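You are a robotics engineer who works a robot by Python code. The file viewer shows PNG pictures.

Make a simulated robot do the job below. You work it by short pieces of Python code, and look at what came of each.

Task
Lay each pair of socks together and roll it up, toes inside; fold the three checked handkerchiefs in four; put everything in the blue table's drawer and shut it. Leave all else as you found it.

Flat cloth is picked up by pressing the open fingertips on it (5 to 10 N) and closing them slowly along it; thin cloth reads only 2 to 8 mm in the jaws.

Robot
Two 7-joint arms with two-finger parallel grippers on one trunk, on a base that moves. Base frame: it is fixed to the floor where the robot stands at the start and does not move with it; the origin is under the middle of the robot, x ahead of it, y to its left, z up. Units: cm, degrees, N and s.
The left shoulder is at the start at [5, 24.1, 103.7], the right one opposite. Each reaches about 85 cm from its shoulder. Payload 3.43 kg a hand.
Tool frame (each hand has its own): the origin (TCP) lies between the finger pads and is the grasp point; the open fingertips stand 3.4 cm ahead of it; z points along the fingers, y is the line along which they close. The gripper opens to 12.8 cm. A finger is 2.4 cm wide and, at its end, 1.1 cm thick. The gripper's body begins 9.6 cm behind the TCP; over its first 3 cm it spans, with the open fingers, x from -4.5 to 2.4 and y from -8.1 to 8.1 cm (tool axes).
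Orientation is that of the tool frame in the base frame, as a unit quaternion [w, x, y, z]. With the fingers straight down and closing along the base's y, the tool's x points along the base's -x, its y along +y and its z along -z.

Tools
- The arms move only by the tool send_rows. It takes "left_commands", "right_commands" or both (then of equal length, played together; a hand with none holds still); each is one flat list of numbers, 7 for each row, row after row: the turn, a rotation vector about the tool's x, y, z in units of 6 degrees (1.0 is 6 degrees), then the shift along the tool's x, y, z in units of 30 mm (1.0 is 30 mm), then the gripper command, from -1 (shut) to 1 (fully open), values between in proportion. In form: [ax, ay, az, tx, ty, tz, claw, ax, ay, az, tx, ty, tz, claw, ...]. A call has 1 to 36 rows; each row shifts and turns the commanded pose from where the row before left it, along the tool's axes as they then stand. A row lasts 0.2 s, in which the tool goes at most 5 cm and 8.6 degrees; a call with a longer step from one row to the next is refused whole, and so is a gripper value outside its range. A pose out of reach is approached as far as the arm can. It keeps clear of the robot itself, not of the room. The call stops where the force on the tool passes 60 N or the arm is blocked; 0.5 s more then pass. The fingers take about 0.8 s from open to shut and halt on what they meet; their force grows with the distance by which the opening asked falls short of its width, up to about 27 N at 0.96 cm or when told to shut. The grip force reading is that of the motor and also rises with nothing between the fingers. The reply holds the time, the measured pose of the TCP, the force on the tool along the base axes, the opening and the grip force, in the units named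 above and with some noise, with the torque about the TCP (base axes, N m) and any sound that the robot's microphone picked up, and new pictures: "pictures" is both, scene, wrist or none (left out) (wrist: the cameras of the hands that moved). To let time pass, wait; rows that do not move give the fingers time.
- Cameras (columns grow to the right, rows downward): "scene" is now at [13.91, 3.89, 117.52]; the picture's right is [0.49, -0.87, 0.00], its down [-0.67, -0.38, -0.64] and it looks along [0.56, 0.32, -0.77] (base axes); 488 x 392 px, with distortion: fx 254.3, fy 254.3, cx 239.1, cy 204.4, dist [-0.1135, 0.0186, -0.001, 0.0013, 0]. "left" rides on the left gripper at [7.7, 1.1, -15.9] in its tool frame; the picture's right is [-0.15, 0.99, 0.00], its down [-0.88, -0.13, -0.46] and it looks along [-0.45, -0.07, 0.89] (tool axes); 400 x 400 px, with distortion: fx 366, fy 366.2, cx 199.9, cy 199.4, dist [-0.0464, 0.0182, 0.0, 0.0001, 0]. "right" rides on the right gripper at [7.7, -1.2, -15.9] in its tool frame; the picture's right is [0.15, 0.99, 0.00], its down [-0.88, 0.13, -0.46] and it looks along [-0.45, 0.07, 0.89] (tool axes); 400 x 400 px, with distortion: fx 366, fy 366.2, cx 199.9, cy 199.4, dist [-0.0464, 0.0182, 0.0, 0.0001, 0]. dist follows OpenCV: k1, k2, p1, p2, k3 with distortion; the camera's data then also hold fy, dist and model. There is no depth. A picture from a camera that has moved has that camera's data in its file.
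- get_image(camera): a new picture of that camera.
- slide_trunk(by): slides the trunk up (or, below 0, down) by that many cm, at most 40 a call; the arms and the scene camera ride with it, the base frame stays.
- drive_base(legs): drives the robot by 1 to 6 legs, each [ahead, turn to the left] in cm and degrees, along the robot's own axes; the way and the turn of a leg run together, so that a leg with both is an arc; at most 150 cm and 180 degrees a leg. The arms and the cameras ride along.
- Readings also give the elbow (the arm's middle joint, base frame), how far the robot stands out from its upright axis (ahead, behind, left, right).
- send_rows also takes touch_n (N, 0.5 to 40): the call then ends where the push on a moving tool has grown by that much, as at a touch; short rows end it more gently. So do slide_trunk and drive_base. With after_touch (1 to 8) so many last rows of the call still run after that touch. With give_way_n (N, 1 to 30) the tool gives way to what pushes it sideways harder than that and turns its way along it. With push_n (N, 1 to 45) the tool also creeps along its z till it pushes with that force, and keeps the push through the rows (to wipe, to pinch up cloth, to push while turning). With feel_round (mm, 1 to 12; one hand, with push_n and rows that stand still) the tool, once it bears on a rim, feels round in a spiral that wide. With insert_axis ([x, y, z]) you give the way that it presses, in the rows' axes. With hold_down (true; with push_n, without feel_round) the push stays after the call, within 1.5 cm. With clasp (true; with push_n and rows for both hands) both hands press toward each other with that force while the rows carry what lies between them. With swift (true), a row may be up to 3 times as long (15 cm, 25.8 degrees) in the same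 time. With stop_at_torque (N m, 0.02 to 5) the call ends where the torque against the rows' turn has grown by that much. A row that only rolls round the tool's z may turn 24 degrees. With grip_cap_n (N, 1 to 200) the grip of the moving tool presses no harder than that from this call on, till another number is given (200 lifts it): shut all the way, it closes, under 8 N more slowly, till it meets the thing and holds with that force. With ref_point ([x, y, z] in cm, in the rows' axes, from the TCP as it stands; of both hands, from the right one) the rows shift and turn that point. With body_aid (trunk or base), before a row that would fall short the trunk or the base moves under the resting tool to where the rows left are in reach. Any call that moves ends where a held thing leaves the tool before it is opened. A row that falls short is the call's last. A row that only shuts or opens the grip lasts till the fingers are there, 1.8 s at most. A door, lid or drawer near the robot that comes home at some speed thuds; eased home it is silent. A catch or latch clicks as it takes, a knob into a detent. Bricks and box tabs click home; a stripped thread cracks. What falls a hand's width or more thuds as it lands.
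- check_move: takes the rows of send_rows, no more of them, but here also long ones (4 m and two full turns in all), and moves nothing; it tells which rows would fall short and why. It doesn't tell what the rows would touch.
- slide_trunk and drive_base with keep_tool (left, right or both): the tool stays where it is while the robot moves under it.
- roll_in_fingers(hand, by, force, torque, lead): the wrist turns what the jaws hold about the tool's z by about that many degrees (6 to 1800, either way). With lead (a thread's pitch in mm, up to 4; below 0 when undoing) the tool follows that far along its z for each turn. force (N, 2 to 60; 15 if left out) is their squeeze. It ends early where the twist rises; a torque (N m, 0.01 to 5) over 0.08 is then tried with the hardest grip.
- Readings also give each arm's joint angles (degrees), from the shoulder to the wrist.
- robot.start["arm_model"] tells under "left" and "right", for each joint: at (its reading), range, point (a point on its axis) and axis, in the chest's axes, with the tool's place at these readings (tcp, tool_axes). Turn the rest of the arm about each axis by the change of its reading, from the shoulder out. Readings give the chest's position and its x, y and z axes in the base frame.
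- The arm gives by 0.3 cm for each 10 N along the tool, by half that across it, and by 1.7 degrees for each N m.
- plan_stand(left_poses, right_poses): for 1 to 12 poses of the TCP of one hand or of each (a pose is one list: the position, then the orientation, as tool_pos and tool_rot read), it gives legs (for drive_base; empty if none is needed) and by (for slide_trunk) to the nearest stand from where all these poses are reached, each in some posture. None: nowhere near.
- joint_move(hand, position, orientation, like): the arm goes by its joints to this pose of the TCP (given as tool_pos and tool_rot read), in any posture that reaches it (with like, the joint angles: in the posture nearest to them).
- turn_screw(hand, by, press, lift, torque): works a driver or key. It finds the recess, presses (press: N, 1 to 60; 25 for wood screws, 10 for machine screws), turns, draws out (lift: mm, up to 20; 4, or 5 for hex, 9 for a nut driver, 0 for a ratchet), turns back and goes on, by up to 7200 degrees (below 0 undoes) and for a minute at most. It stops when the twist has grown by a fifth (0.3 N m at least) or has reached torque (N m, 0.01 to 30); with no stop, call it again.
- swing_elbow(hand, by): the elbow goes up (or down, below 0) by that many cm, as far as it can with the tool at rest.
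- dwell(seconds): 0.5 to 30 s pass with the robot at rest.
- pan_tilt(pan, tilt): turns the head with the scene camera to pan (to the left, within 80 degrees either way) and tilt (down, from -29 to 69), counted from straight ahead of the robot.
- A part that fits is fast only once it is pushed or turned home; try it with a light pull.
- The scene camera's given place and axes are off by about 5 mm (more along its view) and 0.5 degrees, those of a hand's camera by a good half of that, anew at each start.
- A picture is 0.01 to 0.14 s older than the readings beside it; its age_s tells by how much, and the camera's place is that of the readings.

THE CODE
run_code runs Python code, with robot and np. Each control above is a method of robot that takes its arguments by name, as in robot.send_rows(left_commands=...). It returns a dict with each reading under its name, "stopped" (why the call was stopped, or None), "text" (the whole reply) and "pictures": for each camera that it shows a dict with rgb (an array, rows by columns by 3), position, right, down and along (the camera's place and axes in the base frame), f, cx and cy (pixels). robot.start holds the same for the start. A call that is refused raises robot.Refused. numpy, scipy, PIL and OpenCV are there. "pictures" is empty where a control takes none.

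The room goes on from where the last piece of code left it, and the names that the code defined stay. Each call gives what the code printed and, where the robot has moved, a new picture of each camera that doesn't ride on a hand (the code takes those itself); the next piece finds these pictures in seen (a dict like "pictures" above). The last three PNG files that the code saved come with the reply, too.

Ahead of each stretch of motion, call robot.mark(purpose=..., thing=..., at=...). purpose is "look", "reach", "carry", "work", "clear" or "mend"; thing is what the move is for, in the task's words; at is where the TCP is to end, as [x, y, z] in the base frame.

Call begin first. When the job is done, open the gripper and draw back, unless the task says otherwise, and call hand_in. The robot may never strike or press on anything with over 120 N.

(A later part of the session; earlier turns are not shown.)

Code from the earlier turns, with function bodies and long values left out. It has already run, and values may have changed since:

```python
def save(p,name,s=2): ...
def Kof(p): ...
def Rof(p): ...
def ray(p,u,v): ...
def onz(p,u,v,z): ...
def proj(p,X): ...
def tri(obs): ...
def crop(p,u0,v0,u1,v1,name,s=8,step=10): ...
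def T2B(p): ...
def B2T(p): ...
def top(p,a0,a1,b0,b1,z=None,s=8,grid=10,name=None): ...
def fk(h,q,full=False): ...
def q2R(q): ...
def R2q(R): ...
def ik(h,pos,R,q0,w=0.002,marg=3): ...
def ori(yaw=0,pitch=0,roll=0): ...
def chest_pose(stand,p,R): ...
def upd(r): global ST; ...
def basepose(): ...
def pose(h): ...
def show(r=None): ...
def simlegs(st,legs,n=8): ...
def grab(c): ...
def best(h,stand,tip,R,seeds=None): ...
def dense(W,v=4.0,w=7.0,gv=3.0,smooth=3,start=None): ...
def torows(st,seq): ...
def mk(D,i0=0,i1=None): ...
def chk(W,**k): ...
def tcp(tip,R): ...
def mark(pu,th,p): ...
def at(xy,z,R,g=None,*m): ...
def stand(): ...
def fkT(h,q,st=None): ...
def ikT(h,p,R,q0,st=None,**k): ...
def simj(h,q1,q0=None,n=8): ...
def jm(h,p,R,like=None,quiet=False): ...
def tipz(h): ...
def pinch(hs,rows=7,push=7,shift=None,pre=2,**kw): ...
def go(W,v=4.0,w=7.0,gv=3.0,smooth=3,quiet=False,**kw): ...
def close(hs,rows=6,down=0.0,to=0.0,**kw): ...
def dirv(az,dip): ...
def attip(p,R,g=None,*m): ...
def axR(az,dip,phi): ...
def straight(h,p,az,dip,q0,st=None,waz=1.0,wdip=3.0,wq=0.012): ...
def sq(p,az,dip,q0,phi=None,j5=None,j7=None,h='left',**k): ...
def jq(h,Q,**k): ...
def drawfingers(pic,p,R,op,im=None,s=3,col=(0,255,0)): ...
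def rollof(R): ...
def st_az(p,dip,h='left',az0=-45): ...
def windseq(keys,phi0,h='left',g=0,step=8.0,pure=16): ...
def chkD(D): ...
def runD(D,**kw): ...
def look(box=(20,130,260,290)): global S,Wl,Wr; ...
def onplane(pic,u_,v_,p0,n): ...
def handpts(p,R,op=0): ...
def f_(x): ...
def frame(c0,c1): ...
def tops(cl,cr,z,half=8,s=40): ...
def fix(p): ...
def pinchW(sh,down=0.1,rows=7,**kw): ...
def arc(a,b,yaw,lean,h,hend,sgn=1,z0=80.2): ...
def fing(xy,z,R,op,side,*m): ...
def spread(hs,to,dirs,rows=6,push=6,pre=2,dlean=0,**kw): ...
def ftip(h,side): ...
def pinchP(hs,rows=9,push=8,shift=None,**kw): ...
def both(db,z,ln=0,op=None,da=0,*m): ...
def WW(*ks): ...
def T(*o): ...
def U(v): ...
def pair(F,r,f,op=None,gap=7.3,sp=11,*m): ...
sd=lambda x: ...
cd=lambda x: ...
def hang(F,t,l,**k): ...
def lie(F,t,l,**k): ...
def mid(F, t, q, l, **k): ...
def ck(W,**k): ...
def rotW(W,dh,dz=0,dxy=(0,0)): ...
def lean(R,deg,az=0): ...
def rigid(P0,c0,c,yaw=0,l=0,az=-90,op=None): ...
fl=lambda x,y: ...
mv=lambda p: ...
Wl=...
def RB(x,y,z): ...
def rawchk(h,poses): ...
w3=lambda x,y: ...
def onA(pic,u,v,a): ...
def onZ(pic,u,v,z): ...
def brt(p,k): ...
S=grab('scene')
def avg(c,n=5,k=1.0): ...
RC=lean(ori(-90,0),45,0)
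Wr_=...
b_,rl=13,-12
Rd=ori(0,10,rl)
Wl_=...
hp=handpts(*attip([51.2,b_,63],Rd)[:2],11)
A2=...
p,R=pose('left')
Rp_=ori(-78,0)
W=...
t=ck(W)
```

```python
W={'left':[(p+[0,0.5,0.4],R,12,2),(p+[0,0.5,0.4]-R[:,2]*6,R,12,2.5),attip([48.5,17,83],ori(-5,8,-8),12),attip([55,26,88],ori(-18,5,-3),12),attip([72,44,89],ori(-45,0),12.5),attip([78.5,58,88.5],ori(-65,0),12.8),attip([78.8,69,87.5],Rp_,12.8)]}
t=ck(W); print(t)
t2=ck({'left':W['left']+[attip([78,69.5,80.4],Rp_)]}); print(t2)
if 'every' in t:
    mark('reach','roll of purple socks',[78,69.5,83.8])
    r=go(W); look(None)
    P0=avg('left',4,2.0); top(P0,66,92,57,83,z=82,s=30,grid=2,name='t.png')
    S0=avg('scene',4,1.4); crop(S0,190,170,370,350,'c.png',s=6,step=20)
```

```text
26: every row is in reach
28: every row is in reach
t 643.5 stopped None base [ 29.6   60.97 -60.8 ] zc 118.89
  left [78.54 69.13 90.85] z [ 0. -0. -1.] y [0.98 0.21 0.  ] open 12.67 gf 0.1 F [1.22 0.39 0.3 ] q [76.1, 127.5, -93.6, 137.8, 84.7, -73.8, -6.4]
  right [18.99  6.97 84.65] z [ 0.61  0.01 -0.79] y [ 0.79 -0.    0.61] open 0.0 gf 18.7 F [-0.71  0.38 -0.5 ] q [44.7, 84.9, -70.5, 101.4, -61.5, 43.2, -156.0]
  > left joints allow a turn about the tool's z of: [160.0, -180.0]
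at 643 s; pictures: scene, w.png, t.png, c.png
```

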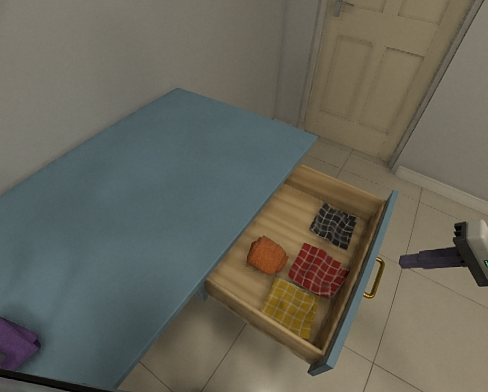

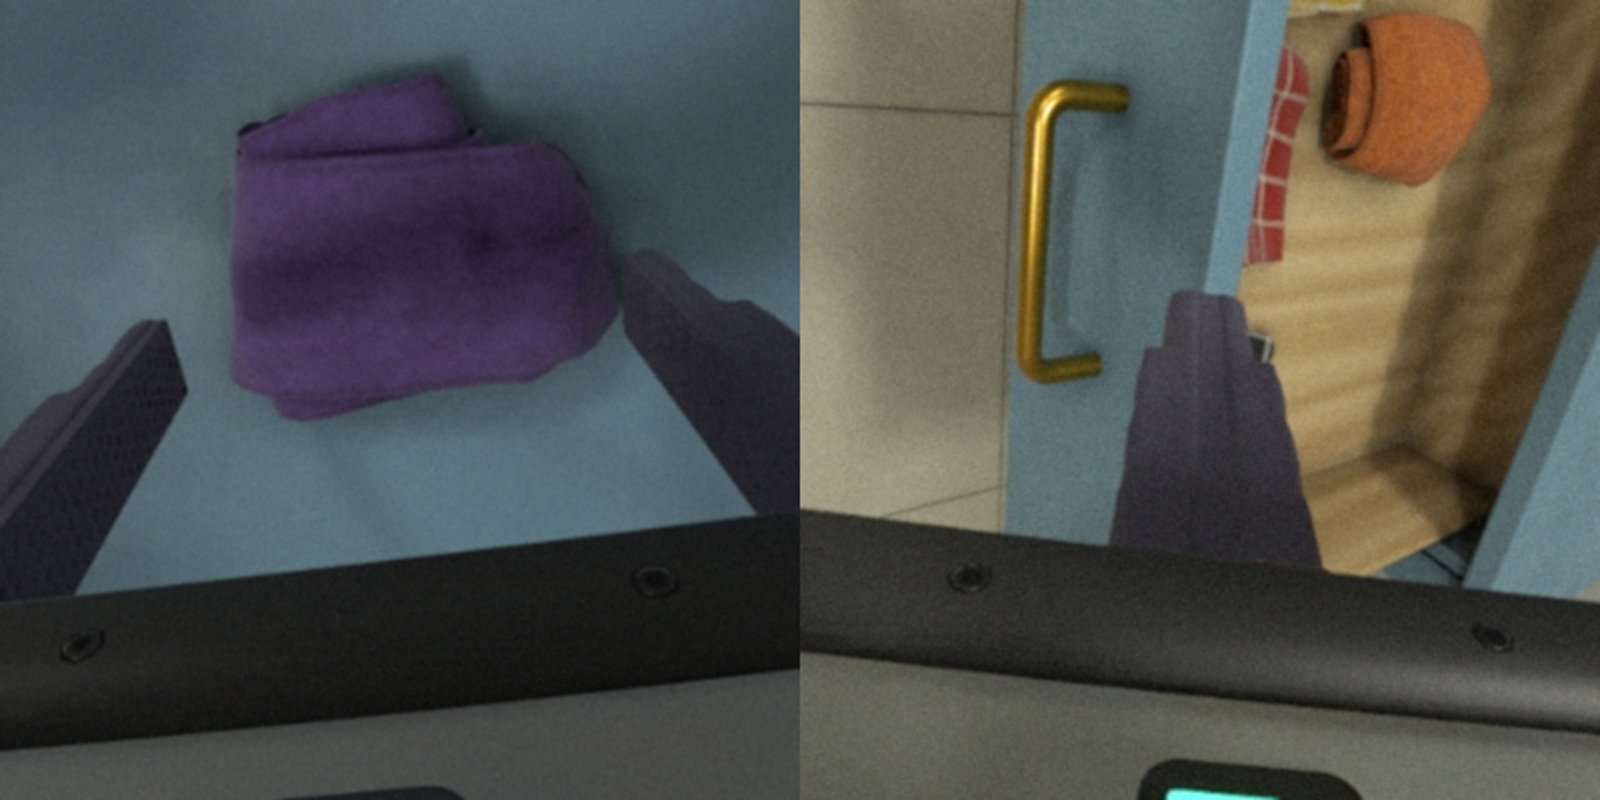

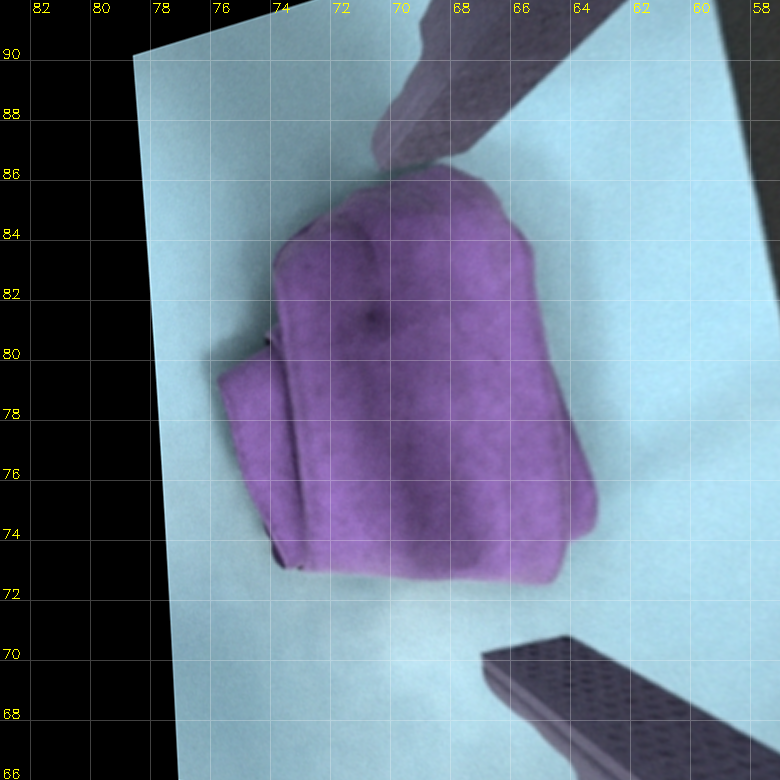

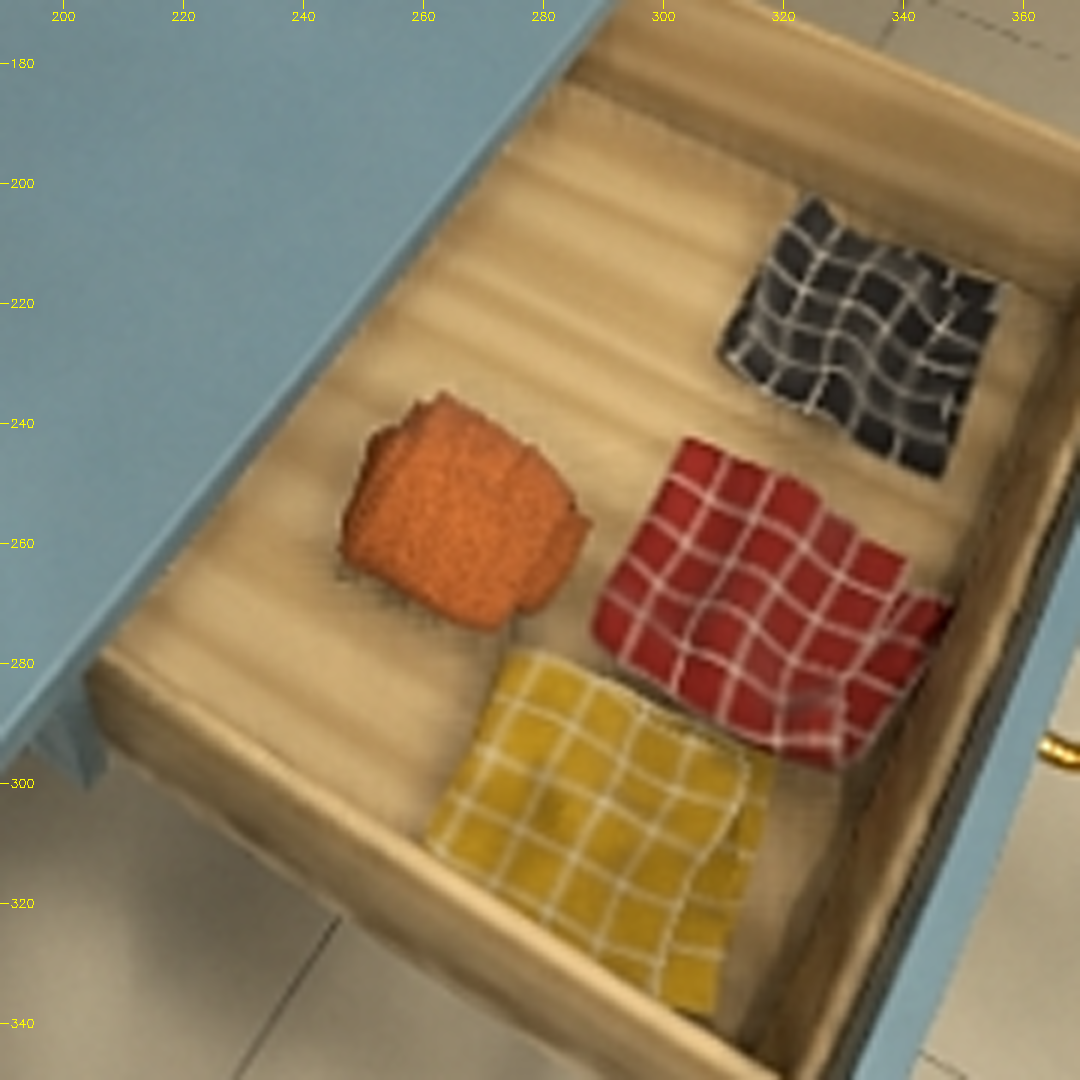

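```python
def farw(F,l,op,*m):
    R=lean(ori(-85,0),l,185); return (np.array(F,float)-R[:,1]*op/2-R[:,2]*3.4,R,op)+tuple(m)
W={'left':[farw([87.4,70.1,83.5],15,12.8),farw([87.3,70.1,80.8],17,12.8,2),farw([84.9,69.9,80.75],15,12.8,2),farw([84.8,69.9,80.42],0,12.8,3)]}
for w in W['left']: print(w[0],w[0]-w[1][:,1]*6.35+w[1][:,2]*3.4)
t=ck(W,v=2.5); print(t)
if 'every' in t:
    r=go(W,v=2.5); look(None)
```

```text
[82.12 69.64 88.44] [75.13 69.03 86.8 ]
[82.19 69.65 85.92] [75.15 69.04 84.53]
[79.62 69.44 85.69] [72.63 68.83 84.05]
[78.42 69.34 83.82] [72.1  68.79 80.42]
12: every row is in reach
t 646.1 stopped None base [ 29.6   60.98 -60.8 ] zc 118.72
  left [78.5  69.31 83.86] z [ 0.  0. -1.] y [1.   0.09 0.  ] open 12.67 gf 0.1 F [1.21 0.07 0.3 ] q [71.5, 120.8, -106.1, 133.5, 73.8, -60.6, -8.3]
  right [19.    6.96 84.68] z [ 0.61  0.01 -0.79] y [ 0.79 -0.    0.61] open 0.0 gf 19.1 F [ 0.4   0.49 -0.2 ] q [44.8, 85.0, -70.4, 101.6, -61.5, 43.4, -155.8]
  > left joints allow a turn about the tool's z of: [170.0, -190.0]
at 646 s; pictures: scene, w.png
```

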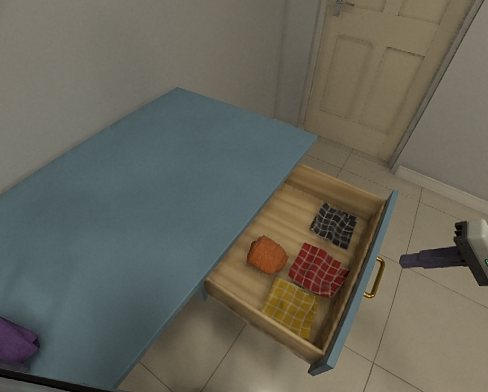

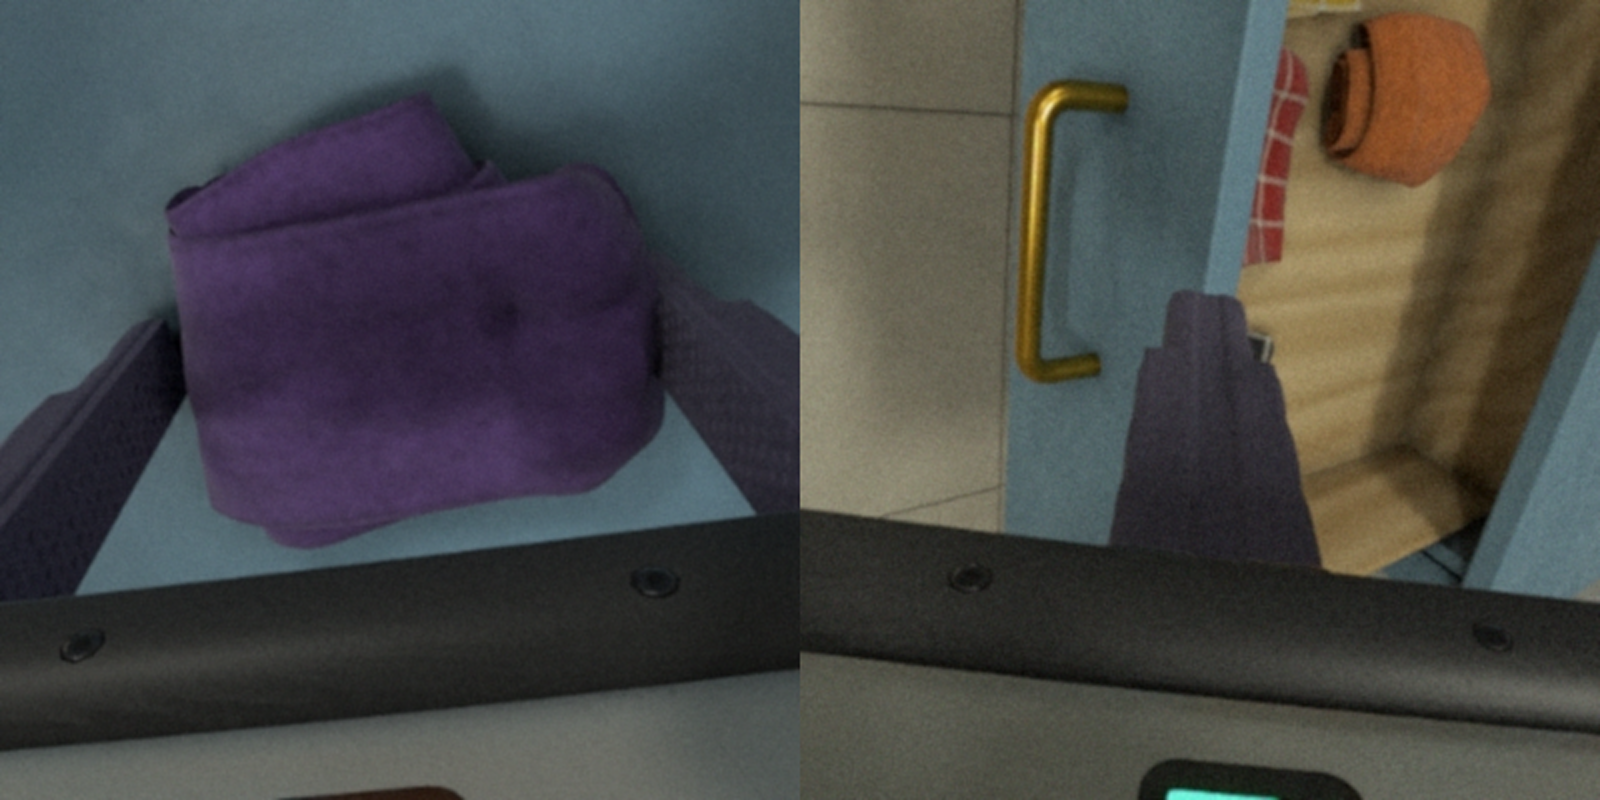

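```python
p,R=pose('left')
W={'left':[(p+[-1.6,-0.14,0],R,5.0,8),(p+[-1.9,-0.17,0.2],R,3.0,3),(p+[-1.9,-0.17,0.6],R,3.0,2)]}
r=go(W,v=2,smooth=2); Wl0=grab('left')
mark('carry','roll of purple socks',[51,25,66.5])
r=go({'left':[(p+[0,-3,7.5],R,3.0)]},v=1.8)
look(None); save(np.hstack([brt(Wl0,1.8)['rgb'],brt(Wl,1.8)['rgb']]),'w.png',2)
crop(brt(S,1.6),0,270,90,380,'c.png',s=8,step=10)
```

```text
t 649.4 stopped None base [ 29.6   60.98 -60.8 ] zc 118.72
  left [76.53 69.14 84.45] z [ 0.  0. -1.] y [1.   0.09 0.  ] open 3.16 gf 3.0 F [ 0.65  1.14 -0.9 ] q [70.6, 122.3, -105.9, 137.9, 71.8, -60.9, -5.1]
  right [19.    6.96 84.69] z [ 0.61  0.01 -0.79] y [ 0.79 -0.    0.61] open 0.0 gf 19.0 F [ 0.31  0.52 -0.3 ] q [44.8, 85.0, -70.4, 101.6, -61.5, 43.4, -155.8]
  > left joints allow a turn about the tool's z of: [170.0, -190.0]
t 651.3 stopped None base [ 29.6   60.98 -60.8 ] zc 118.62
  left [78.5  66.27 91.38] z [ 0.  0. -1.] y [1.   0.09 0.  ] open 3.16 gf 2.8 F [ 1.51  1.14 -0.3 ] q [74.3, 121.7, -89.1, 137.8, 86.2, -75.5, -7.3]
  right [19.    6.96 84.69] z [ 0.61  0.01 -0.79] y [ 0.79 -0.    0.61] open 0.0 gf 18.9 F [ 0.83  0.75 -0.3 ] q [44.9, 85.1, -70.4, 101.6, -61.6, 43.5, -155.7]
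  > left joints allow a turn about the tool's z of: [160.0, -180.0]
at 651 s; pictures: scene, w.png, c.png
```

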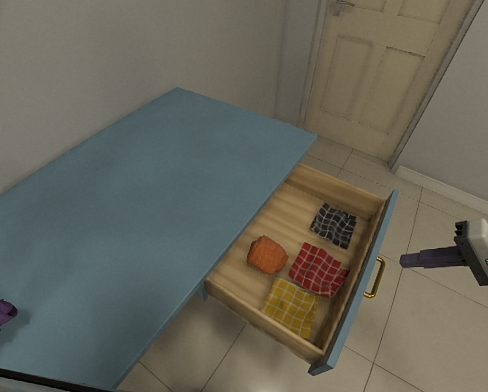

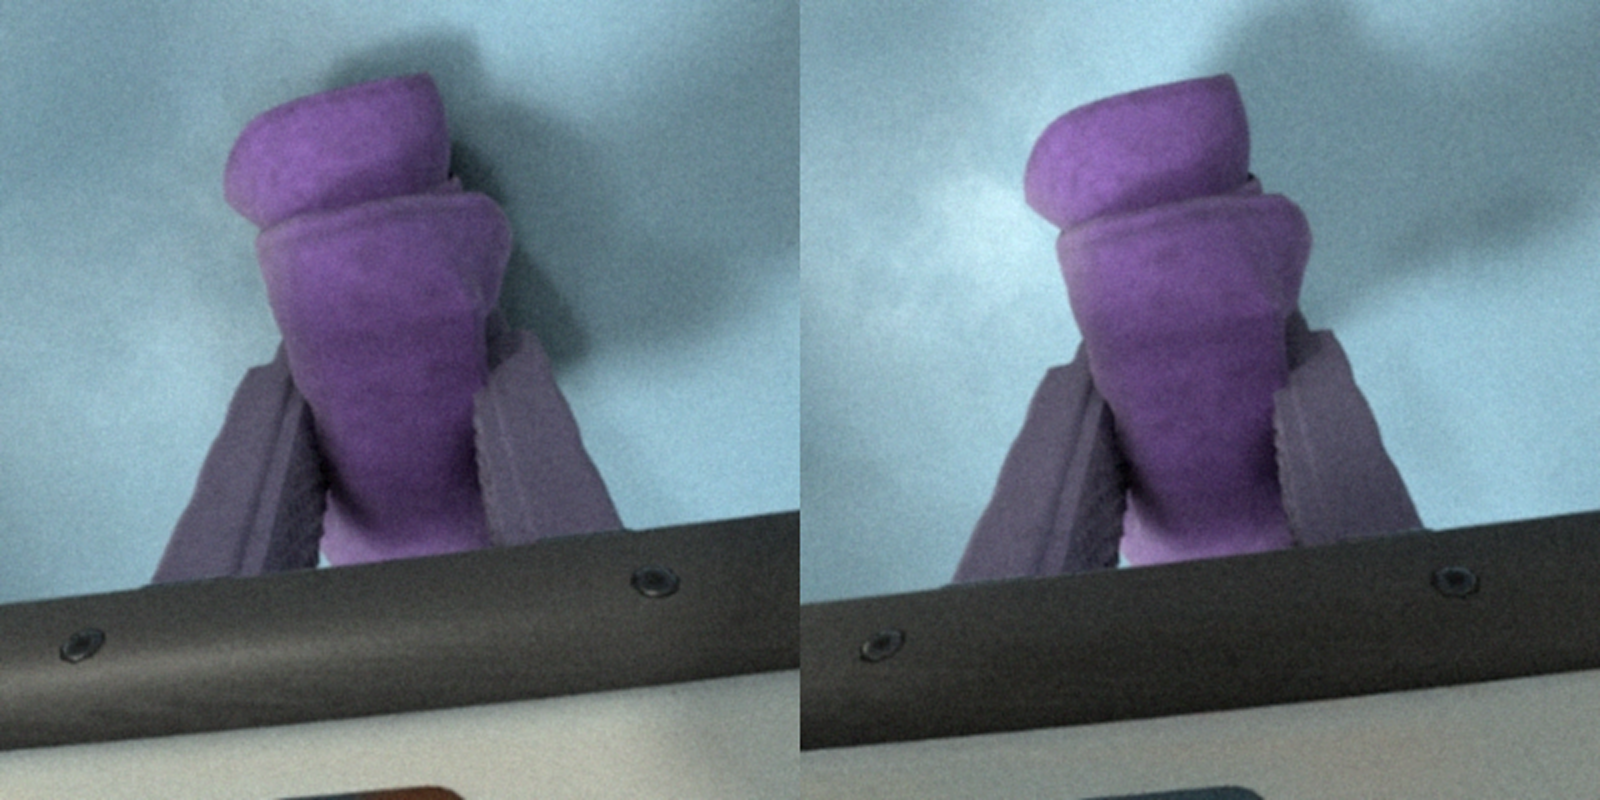

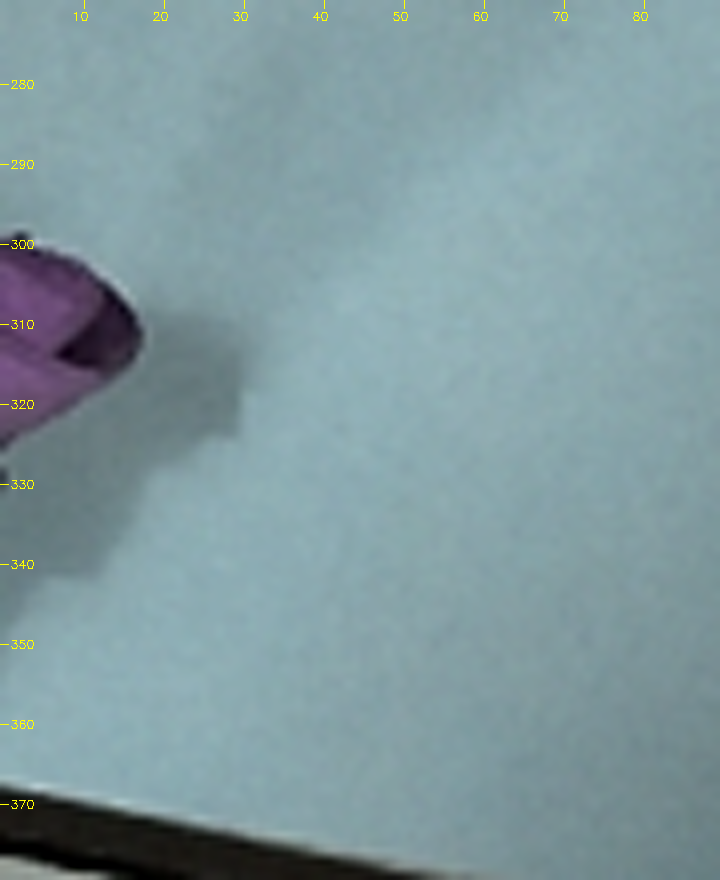

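```python
Rd=ori(0,10,0)
Wa=[attip([78.5,57,89],ori(-68,0),3),attip([70,42,89],ori(-42,3),3)]
Wb=[attip([55,29,88.5],ori(-12,8),3),attip([47.2,24.8,84],Rd,3),attip([47.2,24.6,70],Rd,3,4.5),attip([51.3,24.6,65.8],Rd,3,2.5)]
t=ck({'left':Wa+Wb+[attip([51.9,24.6,62.6],Rd,3)]},v=3.6); print(t)
if 'every' in t:
    r=go({'left':Wa},v=3.6); look(None)
    S0=avg('scene',3,1.9); uv=proj(S0,T2B([70,42,90]))[0]; print(uv)
    crop(S0,int(uv[0])-55,int(uv[1])-55,int(uv[0])+55,int(uv[1])+55,'c.png',s=9,step=10)
    top(fix(S0),26,64,-22,34,z=64,s=16,grid=5,name='t.png')
```

```text
26: every row is in reach
t 653.7 stopped None base [ 29.6   60.98 -60.8 ] zc 118.58
  left [69.9  42.1  92.38] z [ 0.04 -0.03 -1.  ] y [ 0.67  0.74 -0.  ] open 3.13 gf 2.4 F [-0.01  0.54  0.8 ] q [78.6, 64.7, -82.8, 128.2, 81.4, -90.1, 81.9]
  right [18.99  6.96 84.69] z [ 0.61  0.01 -0.79] y [ 0.79 -0.    0.61] open 0.0 gf 18.7 F [ 0.92  0.72 -0.4 ] q [44.9, 85.2, -70.3, 101.7, -61.6, 43.5, -155.7]
  > left joints allow a turn about the tool's z of: [250.0, -90.0]
[119.36 251.94]
at 657 s; pictures: scene, w.png, c.png, t.png
```

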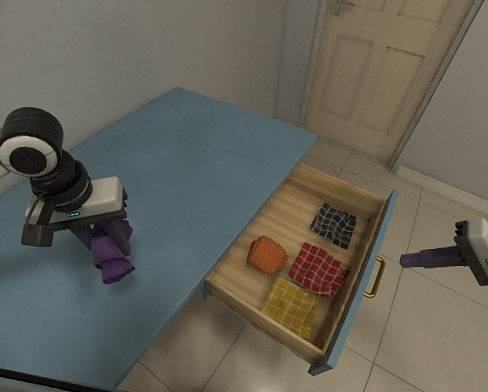

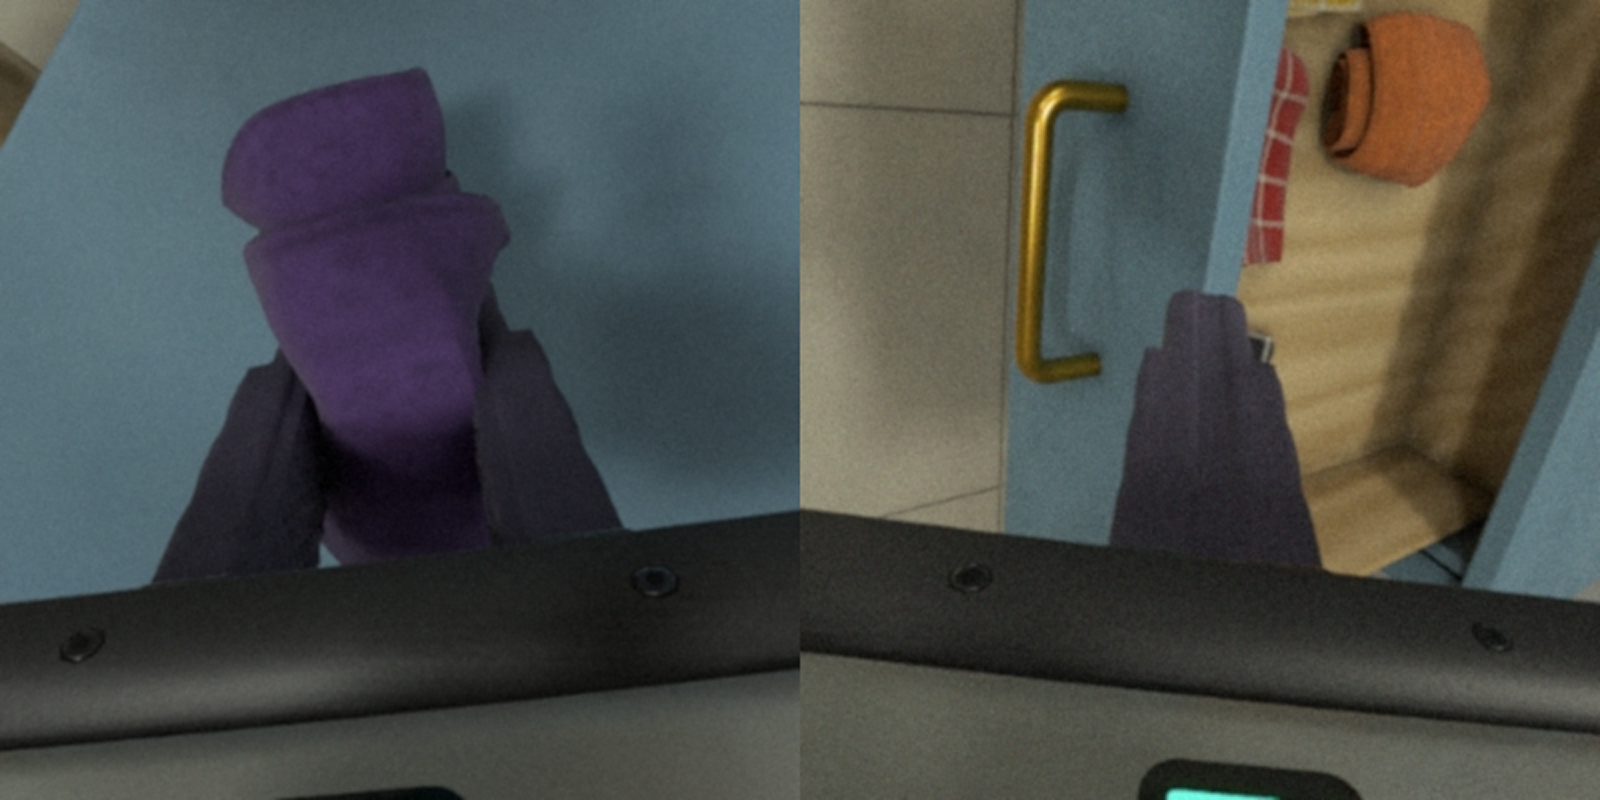

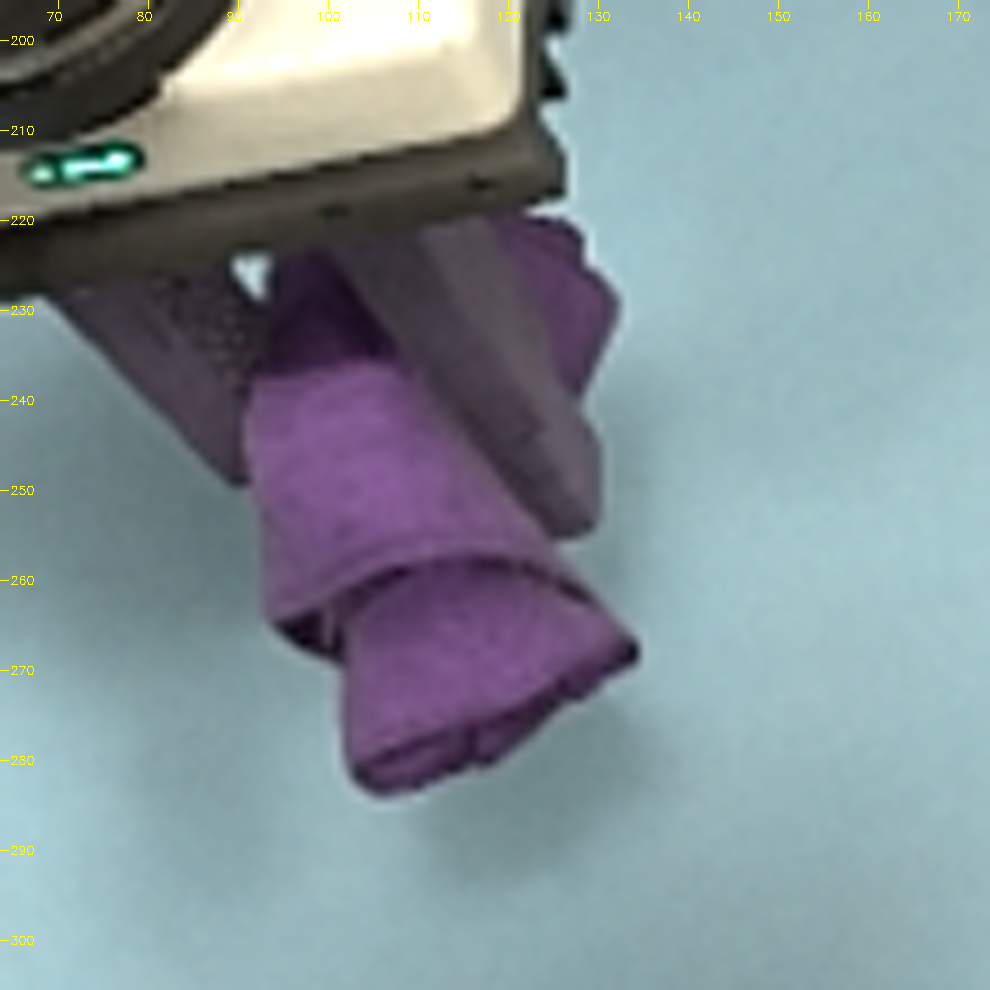

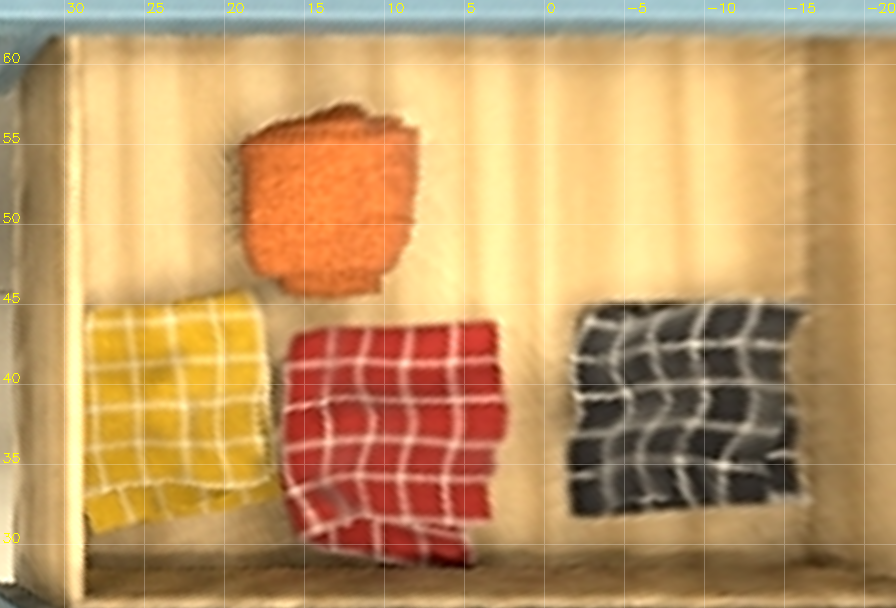

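```python
Rd=ori(0,12,0)
Wb=[attip([55,29,88.5],ori(-12,8),3),attip([47.5,24.8,84],Rd,3),attip([47.8,24.6,70],Rd,3,4.5),attip([52.3,24.6,66],Rd,3,2.5),attip([52.5,24.6,63.7],Rd,3,2),attip([52.5,24.6,62.85],Rd,3,1.5)]
print(handpts(*Wb[-1][:2],9)[:8].round(1))
t=ck({'left':Wb},v=3.6); print(t)
if 'every' in t:
    r=go({'left':Wb},v=3.6); Wl0=grab('left')
    if not r['bad']:
        r=go({'left':[attip([52.3,24.6,62.8],Rd,6,4),attip([52.0,24.6,62.9],Rd,9.3,4)]},v=1.5,smooth=2)
    look(None); save(np.hstack([brt(Wl0,1.9)['rgb'],brt(Wl,1.9)['rgb']]),'w.png',2)
```

```text
[[52.1 17.2 76.1]
 [52.1 32.  76.1]
 [47.4 17.2 75.1]
 [47.4 32.  75.1]
 [54.2 21.6 76.5]
 [52.9 21.6 82.8]
 [54.2 27.6 76.5]
 [52.9 27.6 82.8]]
21: every row is in reach
t 661.6 stopped None base [ 29.6   60.98 -60.8 ] zc 118.65
  left [51.8  24.62 66.32] z [ 0.21 -0.   -0.98] y [ 0.  1. -0.] open 3.13 gf 2.6 F [1.16 1.06 1.4 ] q [58.2, 1.7, -102.6, 67.0, 55.0, -75.5, 137.9]
  right [18.98  7.   84.74] z [ 0.61  0.   -0.79] y [0.79 0.   0.61] open 0.0 gf 18.9 F [-0.04  1.84 -0.5 ] q [44.7, 85.4, -70.4, 102.0, -61.3, 42.8, -156.2]
  > left joints allow a turn about the tool's z of: [310.0, -70.0]
t 669.3 stopped None base [ 29.6   60.97 -60.8 ] zc 118.64
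  left [51.26 24.56 66.16] z [ 0.21  0.   -0.98] y [-0.  1.  0.] open 9.31 gf 0.1 F [ 0.51 -0.62  0.9 ] q [58.6, 0.2, -103.9, 65.7, 56.1, -75.4, 138.6]
  right [18.97  7.   84.73] z [ 0.61  0.   -0.79] y [0.79 0.   0.61] open 0.0 gf 18.0 F [-0.14  1.87 -0.5 ] q [44.7, 85.4, -70.4, 102.0, -61.3, 42.8, -156.2]
  > left joints allow a turn about the tool's z of: [310.0, -70.0]
at 670 s; pictures: scene, w.png
```

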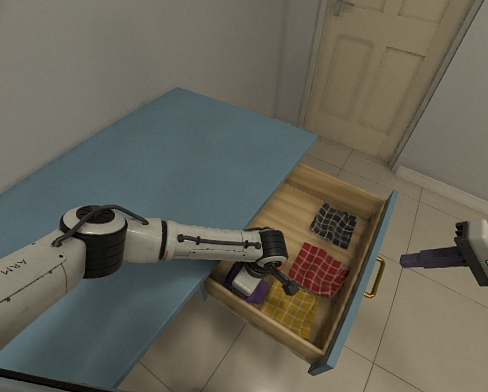

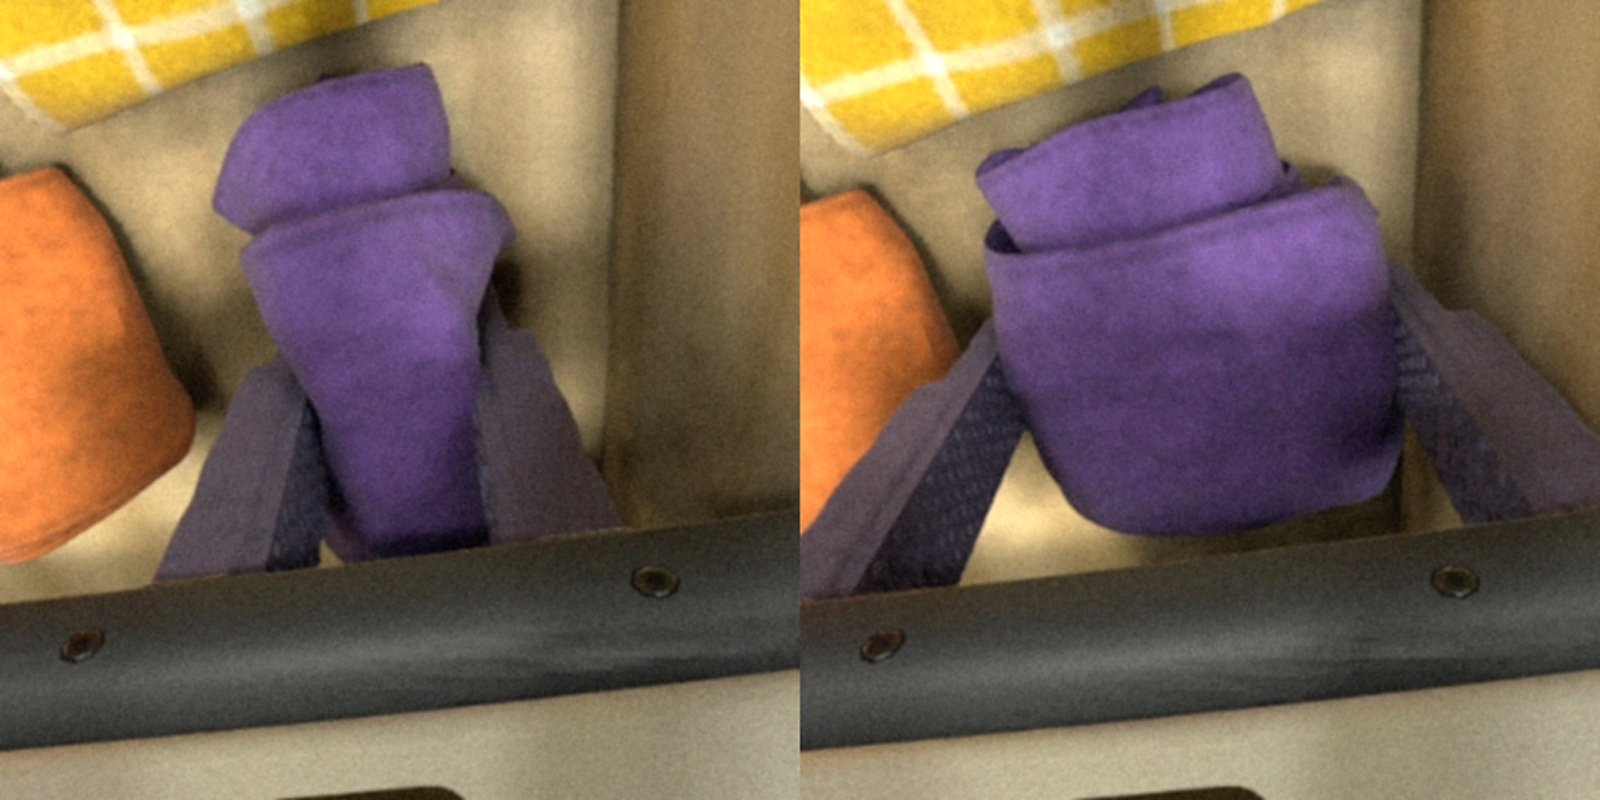

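```python
p,R=pose('left')
W={'left':[(p+[0,-0.3,0]-R[:,2]*0.6,R,9.9,2),(p+[0,-0.4,0]-R[:,2]*6.5,R,9.9,4),attip([47.5,23,78],ori(-5,8),9.9,2.5)]}
t=ck(W,v=3); print(t)
if 'every' in t:
    mark('clear','roll of purple socks',[68,42,96])
    r=go(W,v=3); L1=avg('left',5,1.7); save(L1['rgb'],'l.png',2)
```

```text
12: every row is in reach
t 672.5 stopped None base [ 29.6   60.98 -60.8 ] zc 118.56
  left [47.12 23.11 81.36] z [ 0.14 -0.01 -0.99] y [0.08 1.   0.  ] open 9.83 gf 0.1 F [0.89 1.48 0.3 ] q [71.7, 2.2, -93.9, 83.6, 67.1, -89.6, 139.4]
  right [19.    7.02 84.68] z [ 0.61  0.   -0.79] y [0.79 0.   0.61] open 0.0 gf 18.6 F [-0.68  1.87 -0.2 ] q [44.7, 85.5, -70.4, 102.0, -61.3, 42.9, -156.1]
  > left joints allow a turn about the tool's z of: [310.0, -60.0]
at 673 s; pictures: scene, l.png
```

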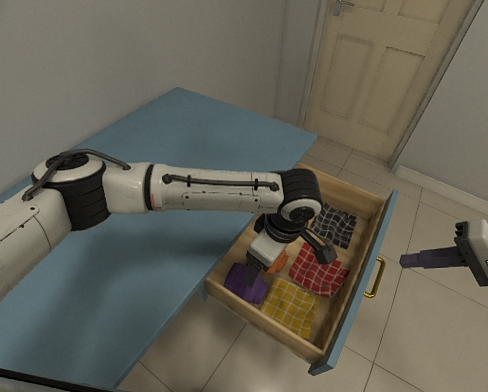

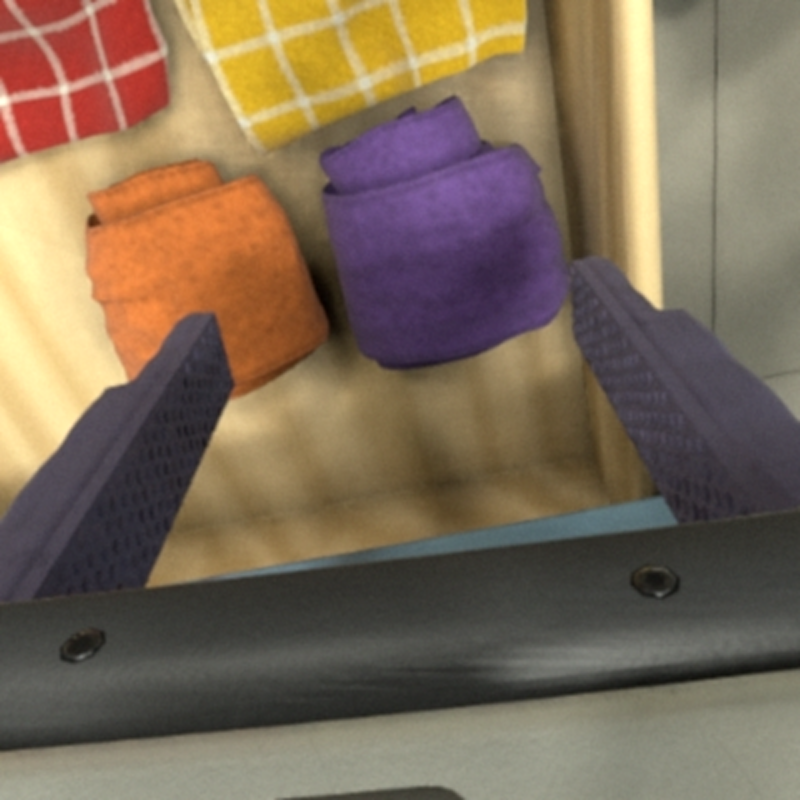

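```python
W={'left':[attip([50,26,88],ori(-12,6),10.5),attip([60,34,93],ori(-28,3),12),attip([72,44,94],ori(-42,0),12.8)],
   'right':[None,attip([21.3,6.5,77.5],lean(ori(-90,0),43,0),0),attip([22.4,6.3,74.4],RC,0)]}
t=ck(W); print(t)
print(ck({'left':W['left']+[None,None],'right':W['right']+[attip([24.5,6.3,74.4],RC,0),attip([56.3,6.3,74.4],RC,0)]}))
if 'every' in t:
    mark('reach','drawer front',attip([23.9,6.3,74.4],RC)[0])
    r=go(W); look(None)
    SF=avg('scene',8,1.6); crop(SF,195,180,375,360,'c.png',s=7,step=20)
    top(fix(SF),26,64,-22,34,z=63.5,s=20,grid=5,name='t.png')
```

```text
13: every row is in reach
21: every row is in reach
t 675.6 stopped None base [ 29.6   60.98 -60.8 ] zc 118.66
  left [72.09 43.92 97.37] z [-0.01  0.   -1.  ] y [ 0.67  0.74 -0.  ] open 12.73 gf 0.1 F [ 1.26 -0.06 -0.5 ] q [80.7, 69.2, -74.6, 126.0, 91.5, -97.2, 75.0]
  right [19.96  6.32 76.75] z [ 0.7   0.   -0.71] y [ 0.71 -0.01  0.7 ] open 0.0 gf 18.1 F [0.16 1.54 1.2 ] q [11.7, 70.8, -40.2, 87.4, -58.0, 43.3, -172.3]
  > left joints allow a turn about the tool's z of: [240.0, -90.0]
  > right joints allow a turn about the tool's z of: [360.0, 0.0]
at 676 s; pictures: scene, w.png, c.png, t.png
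```

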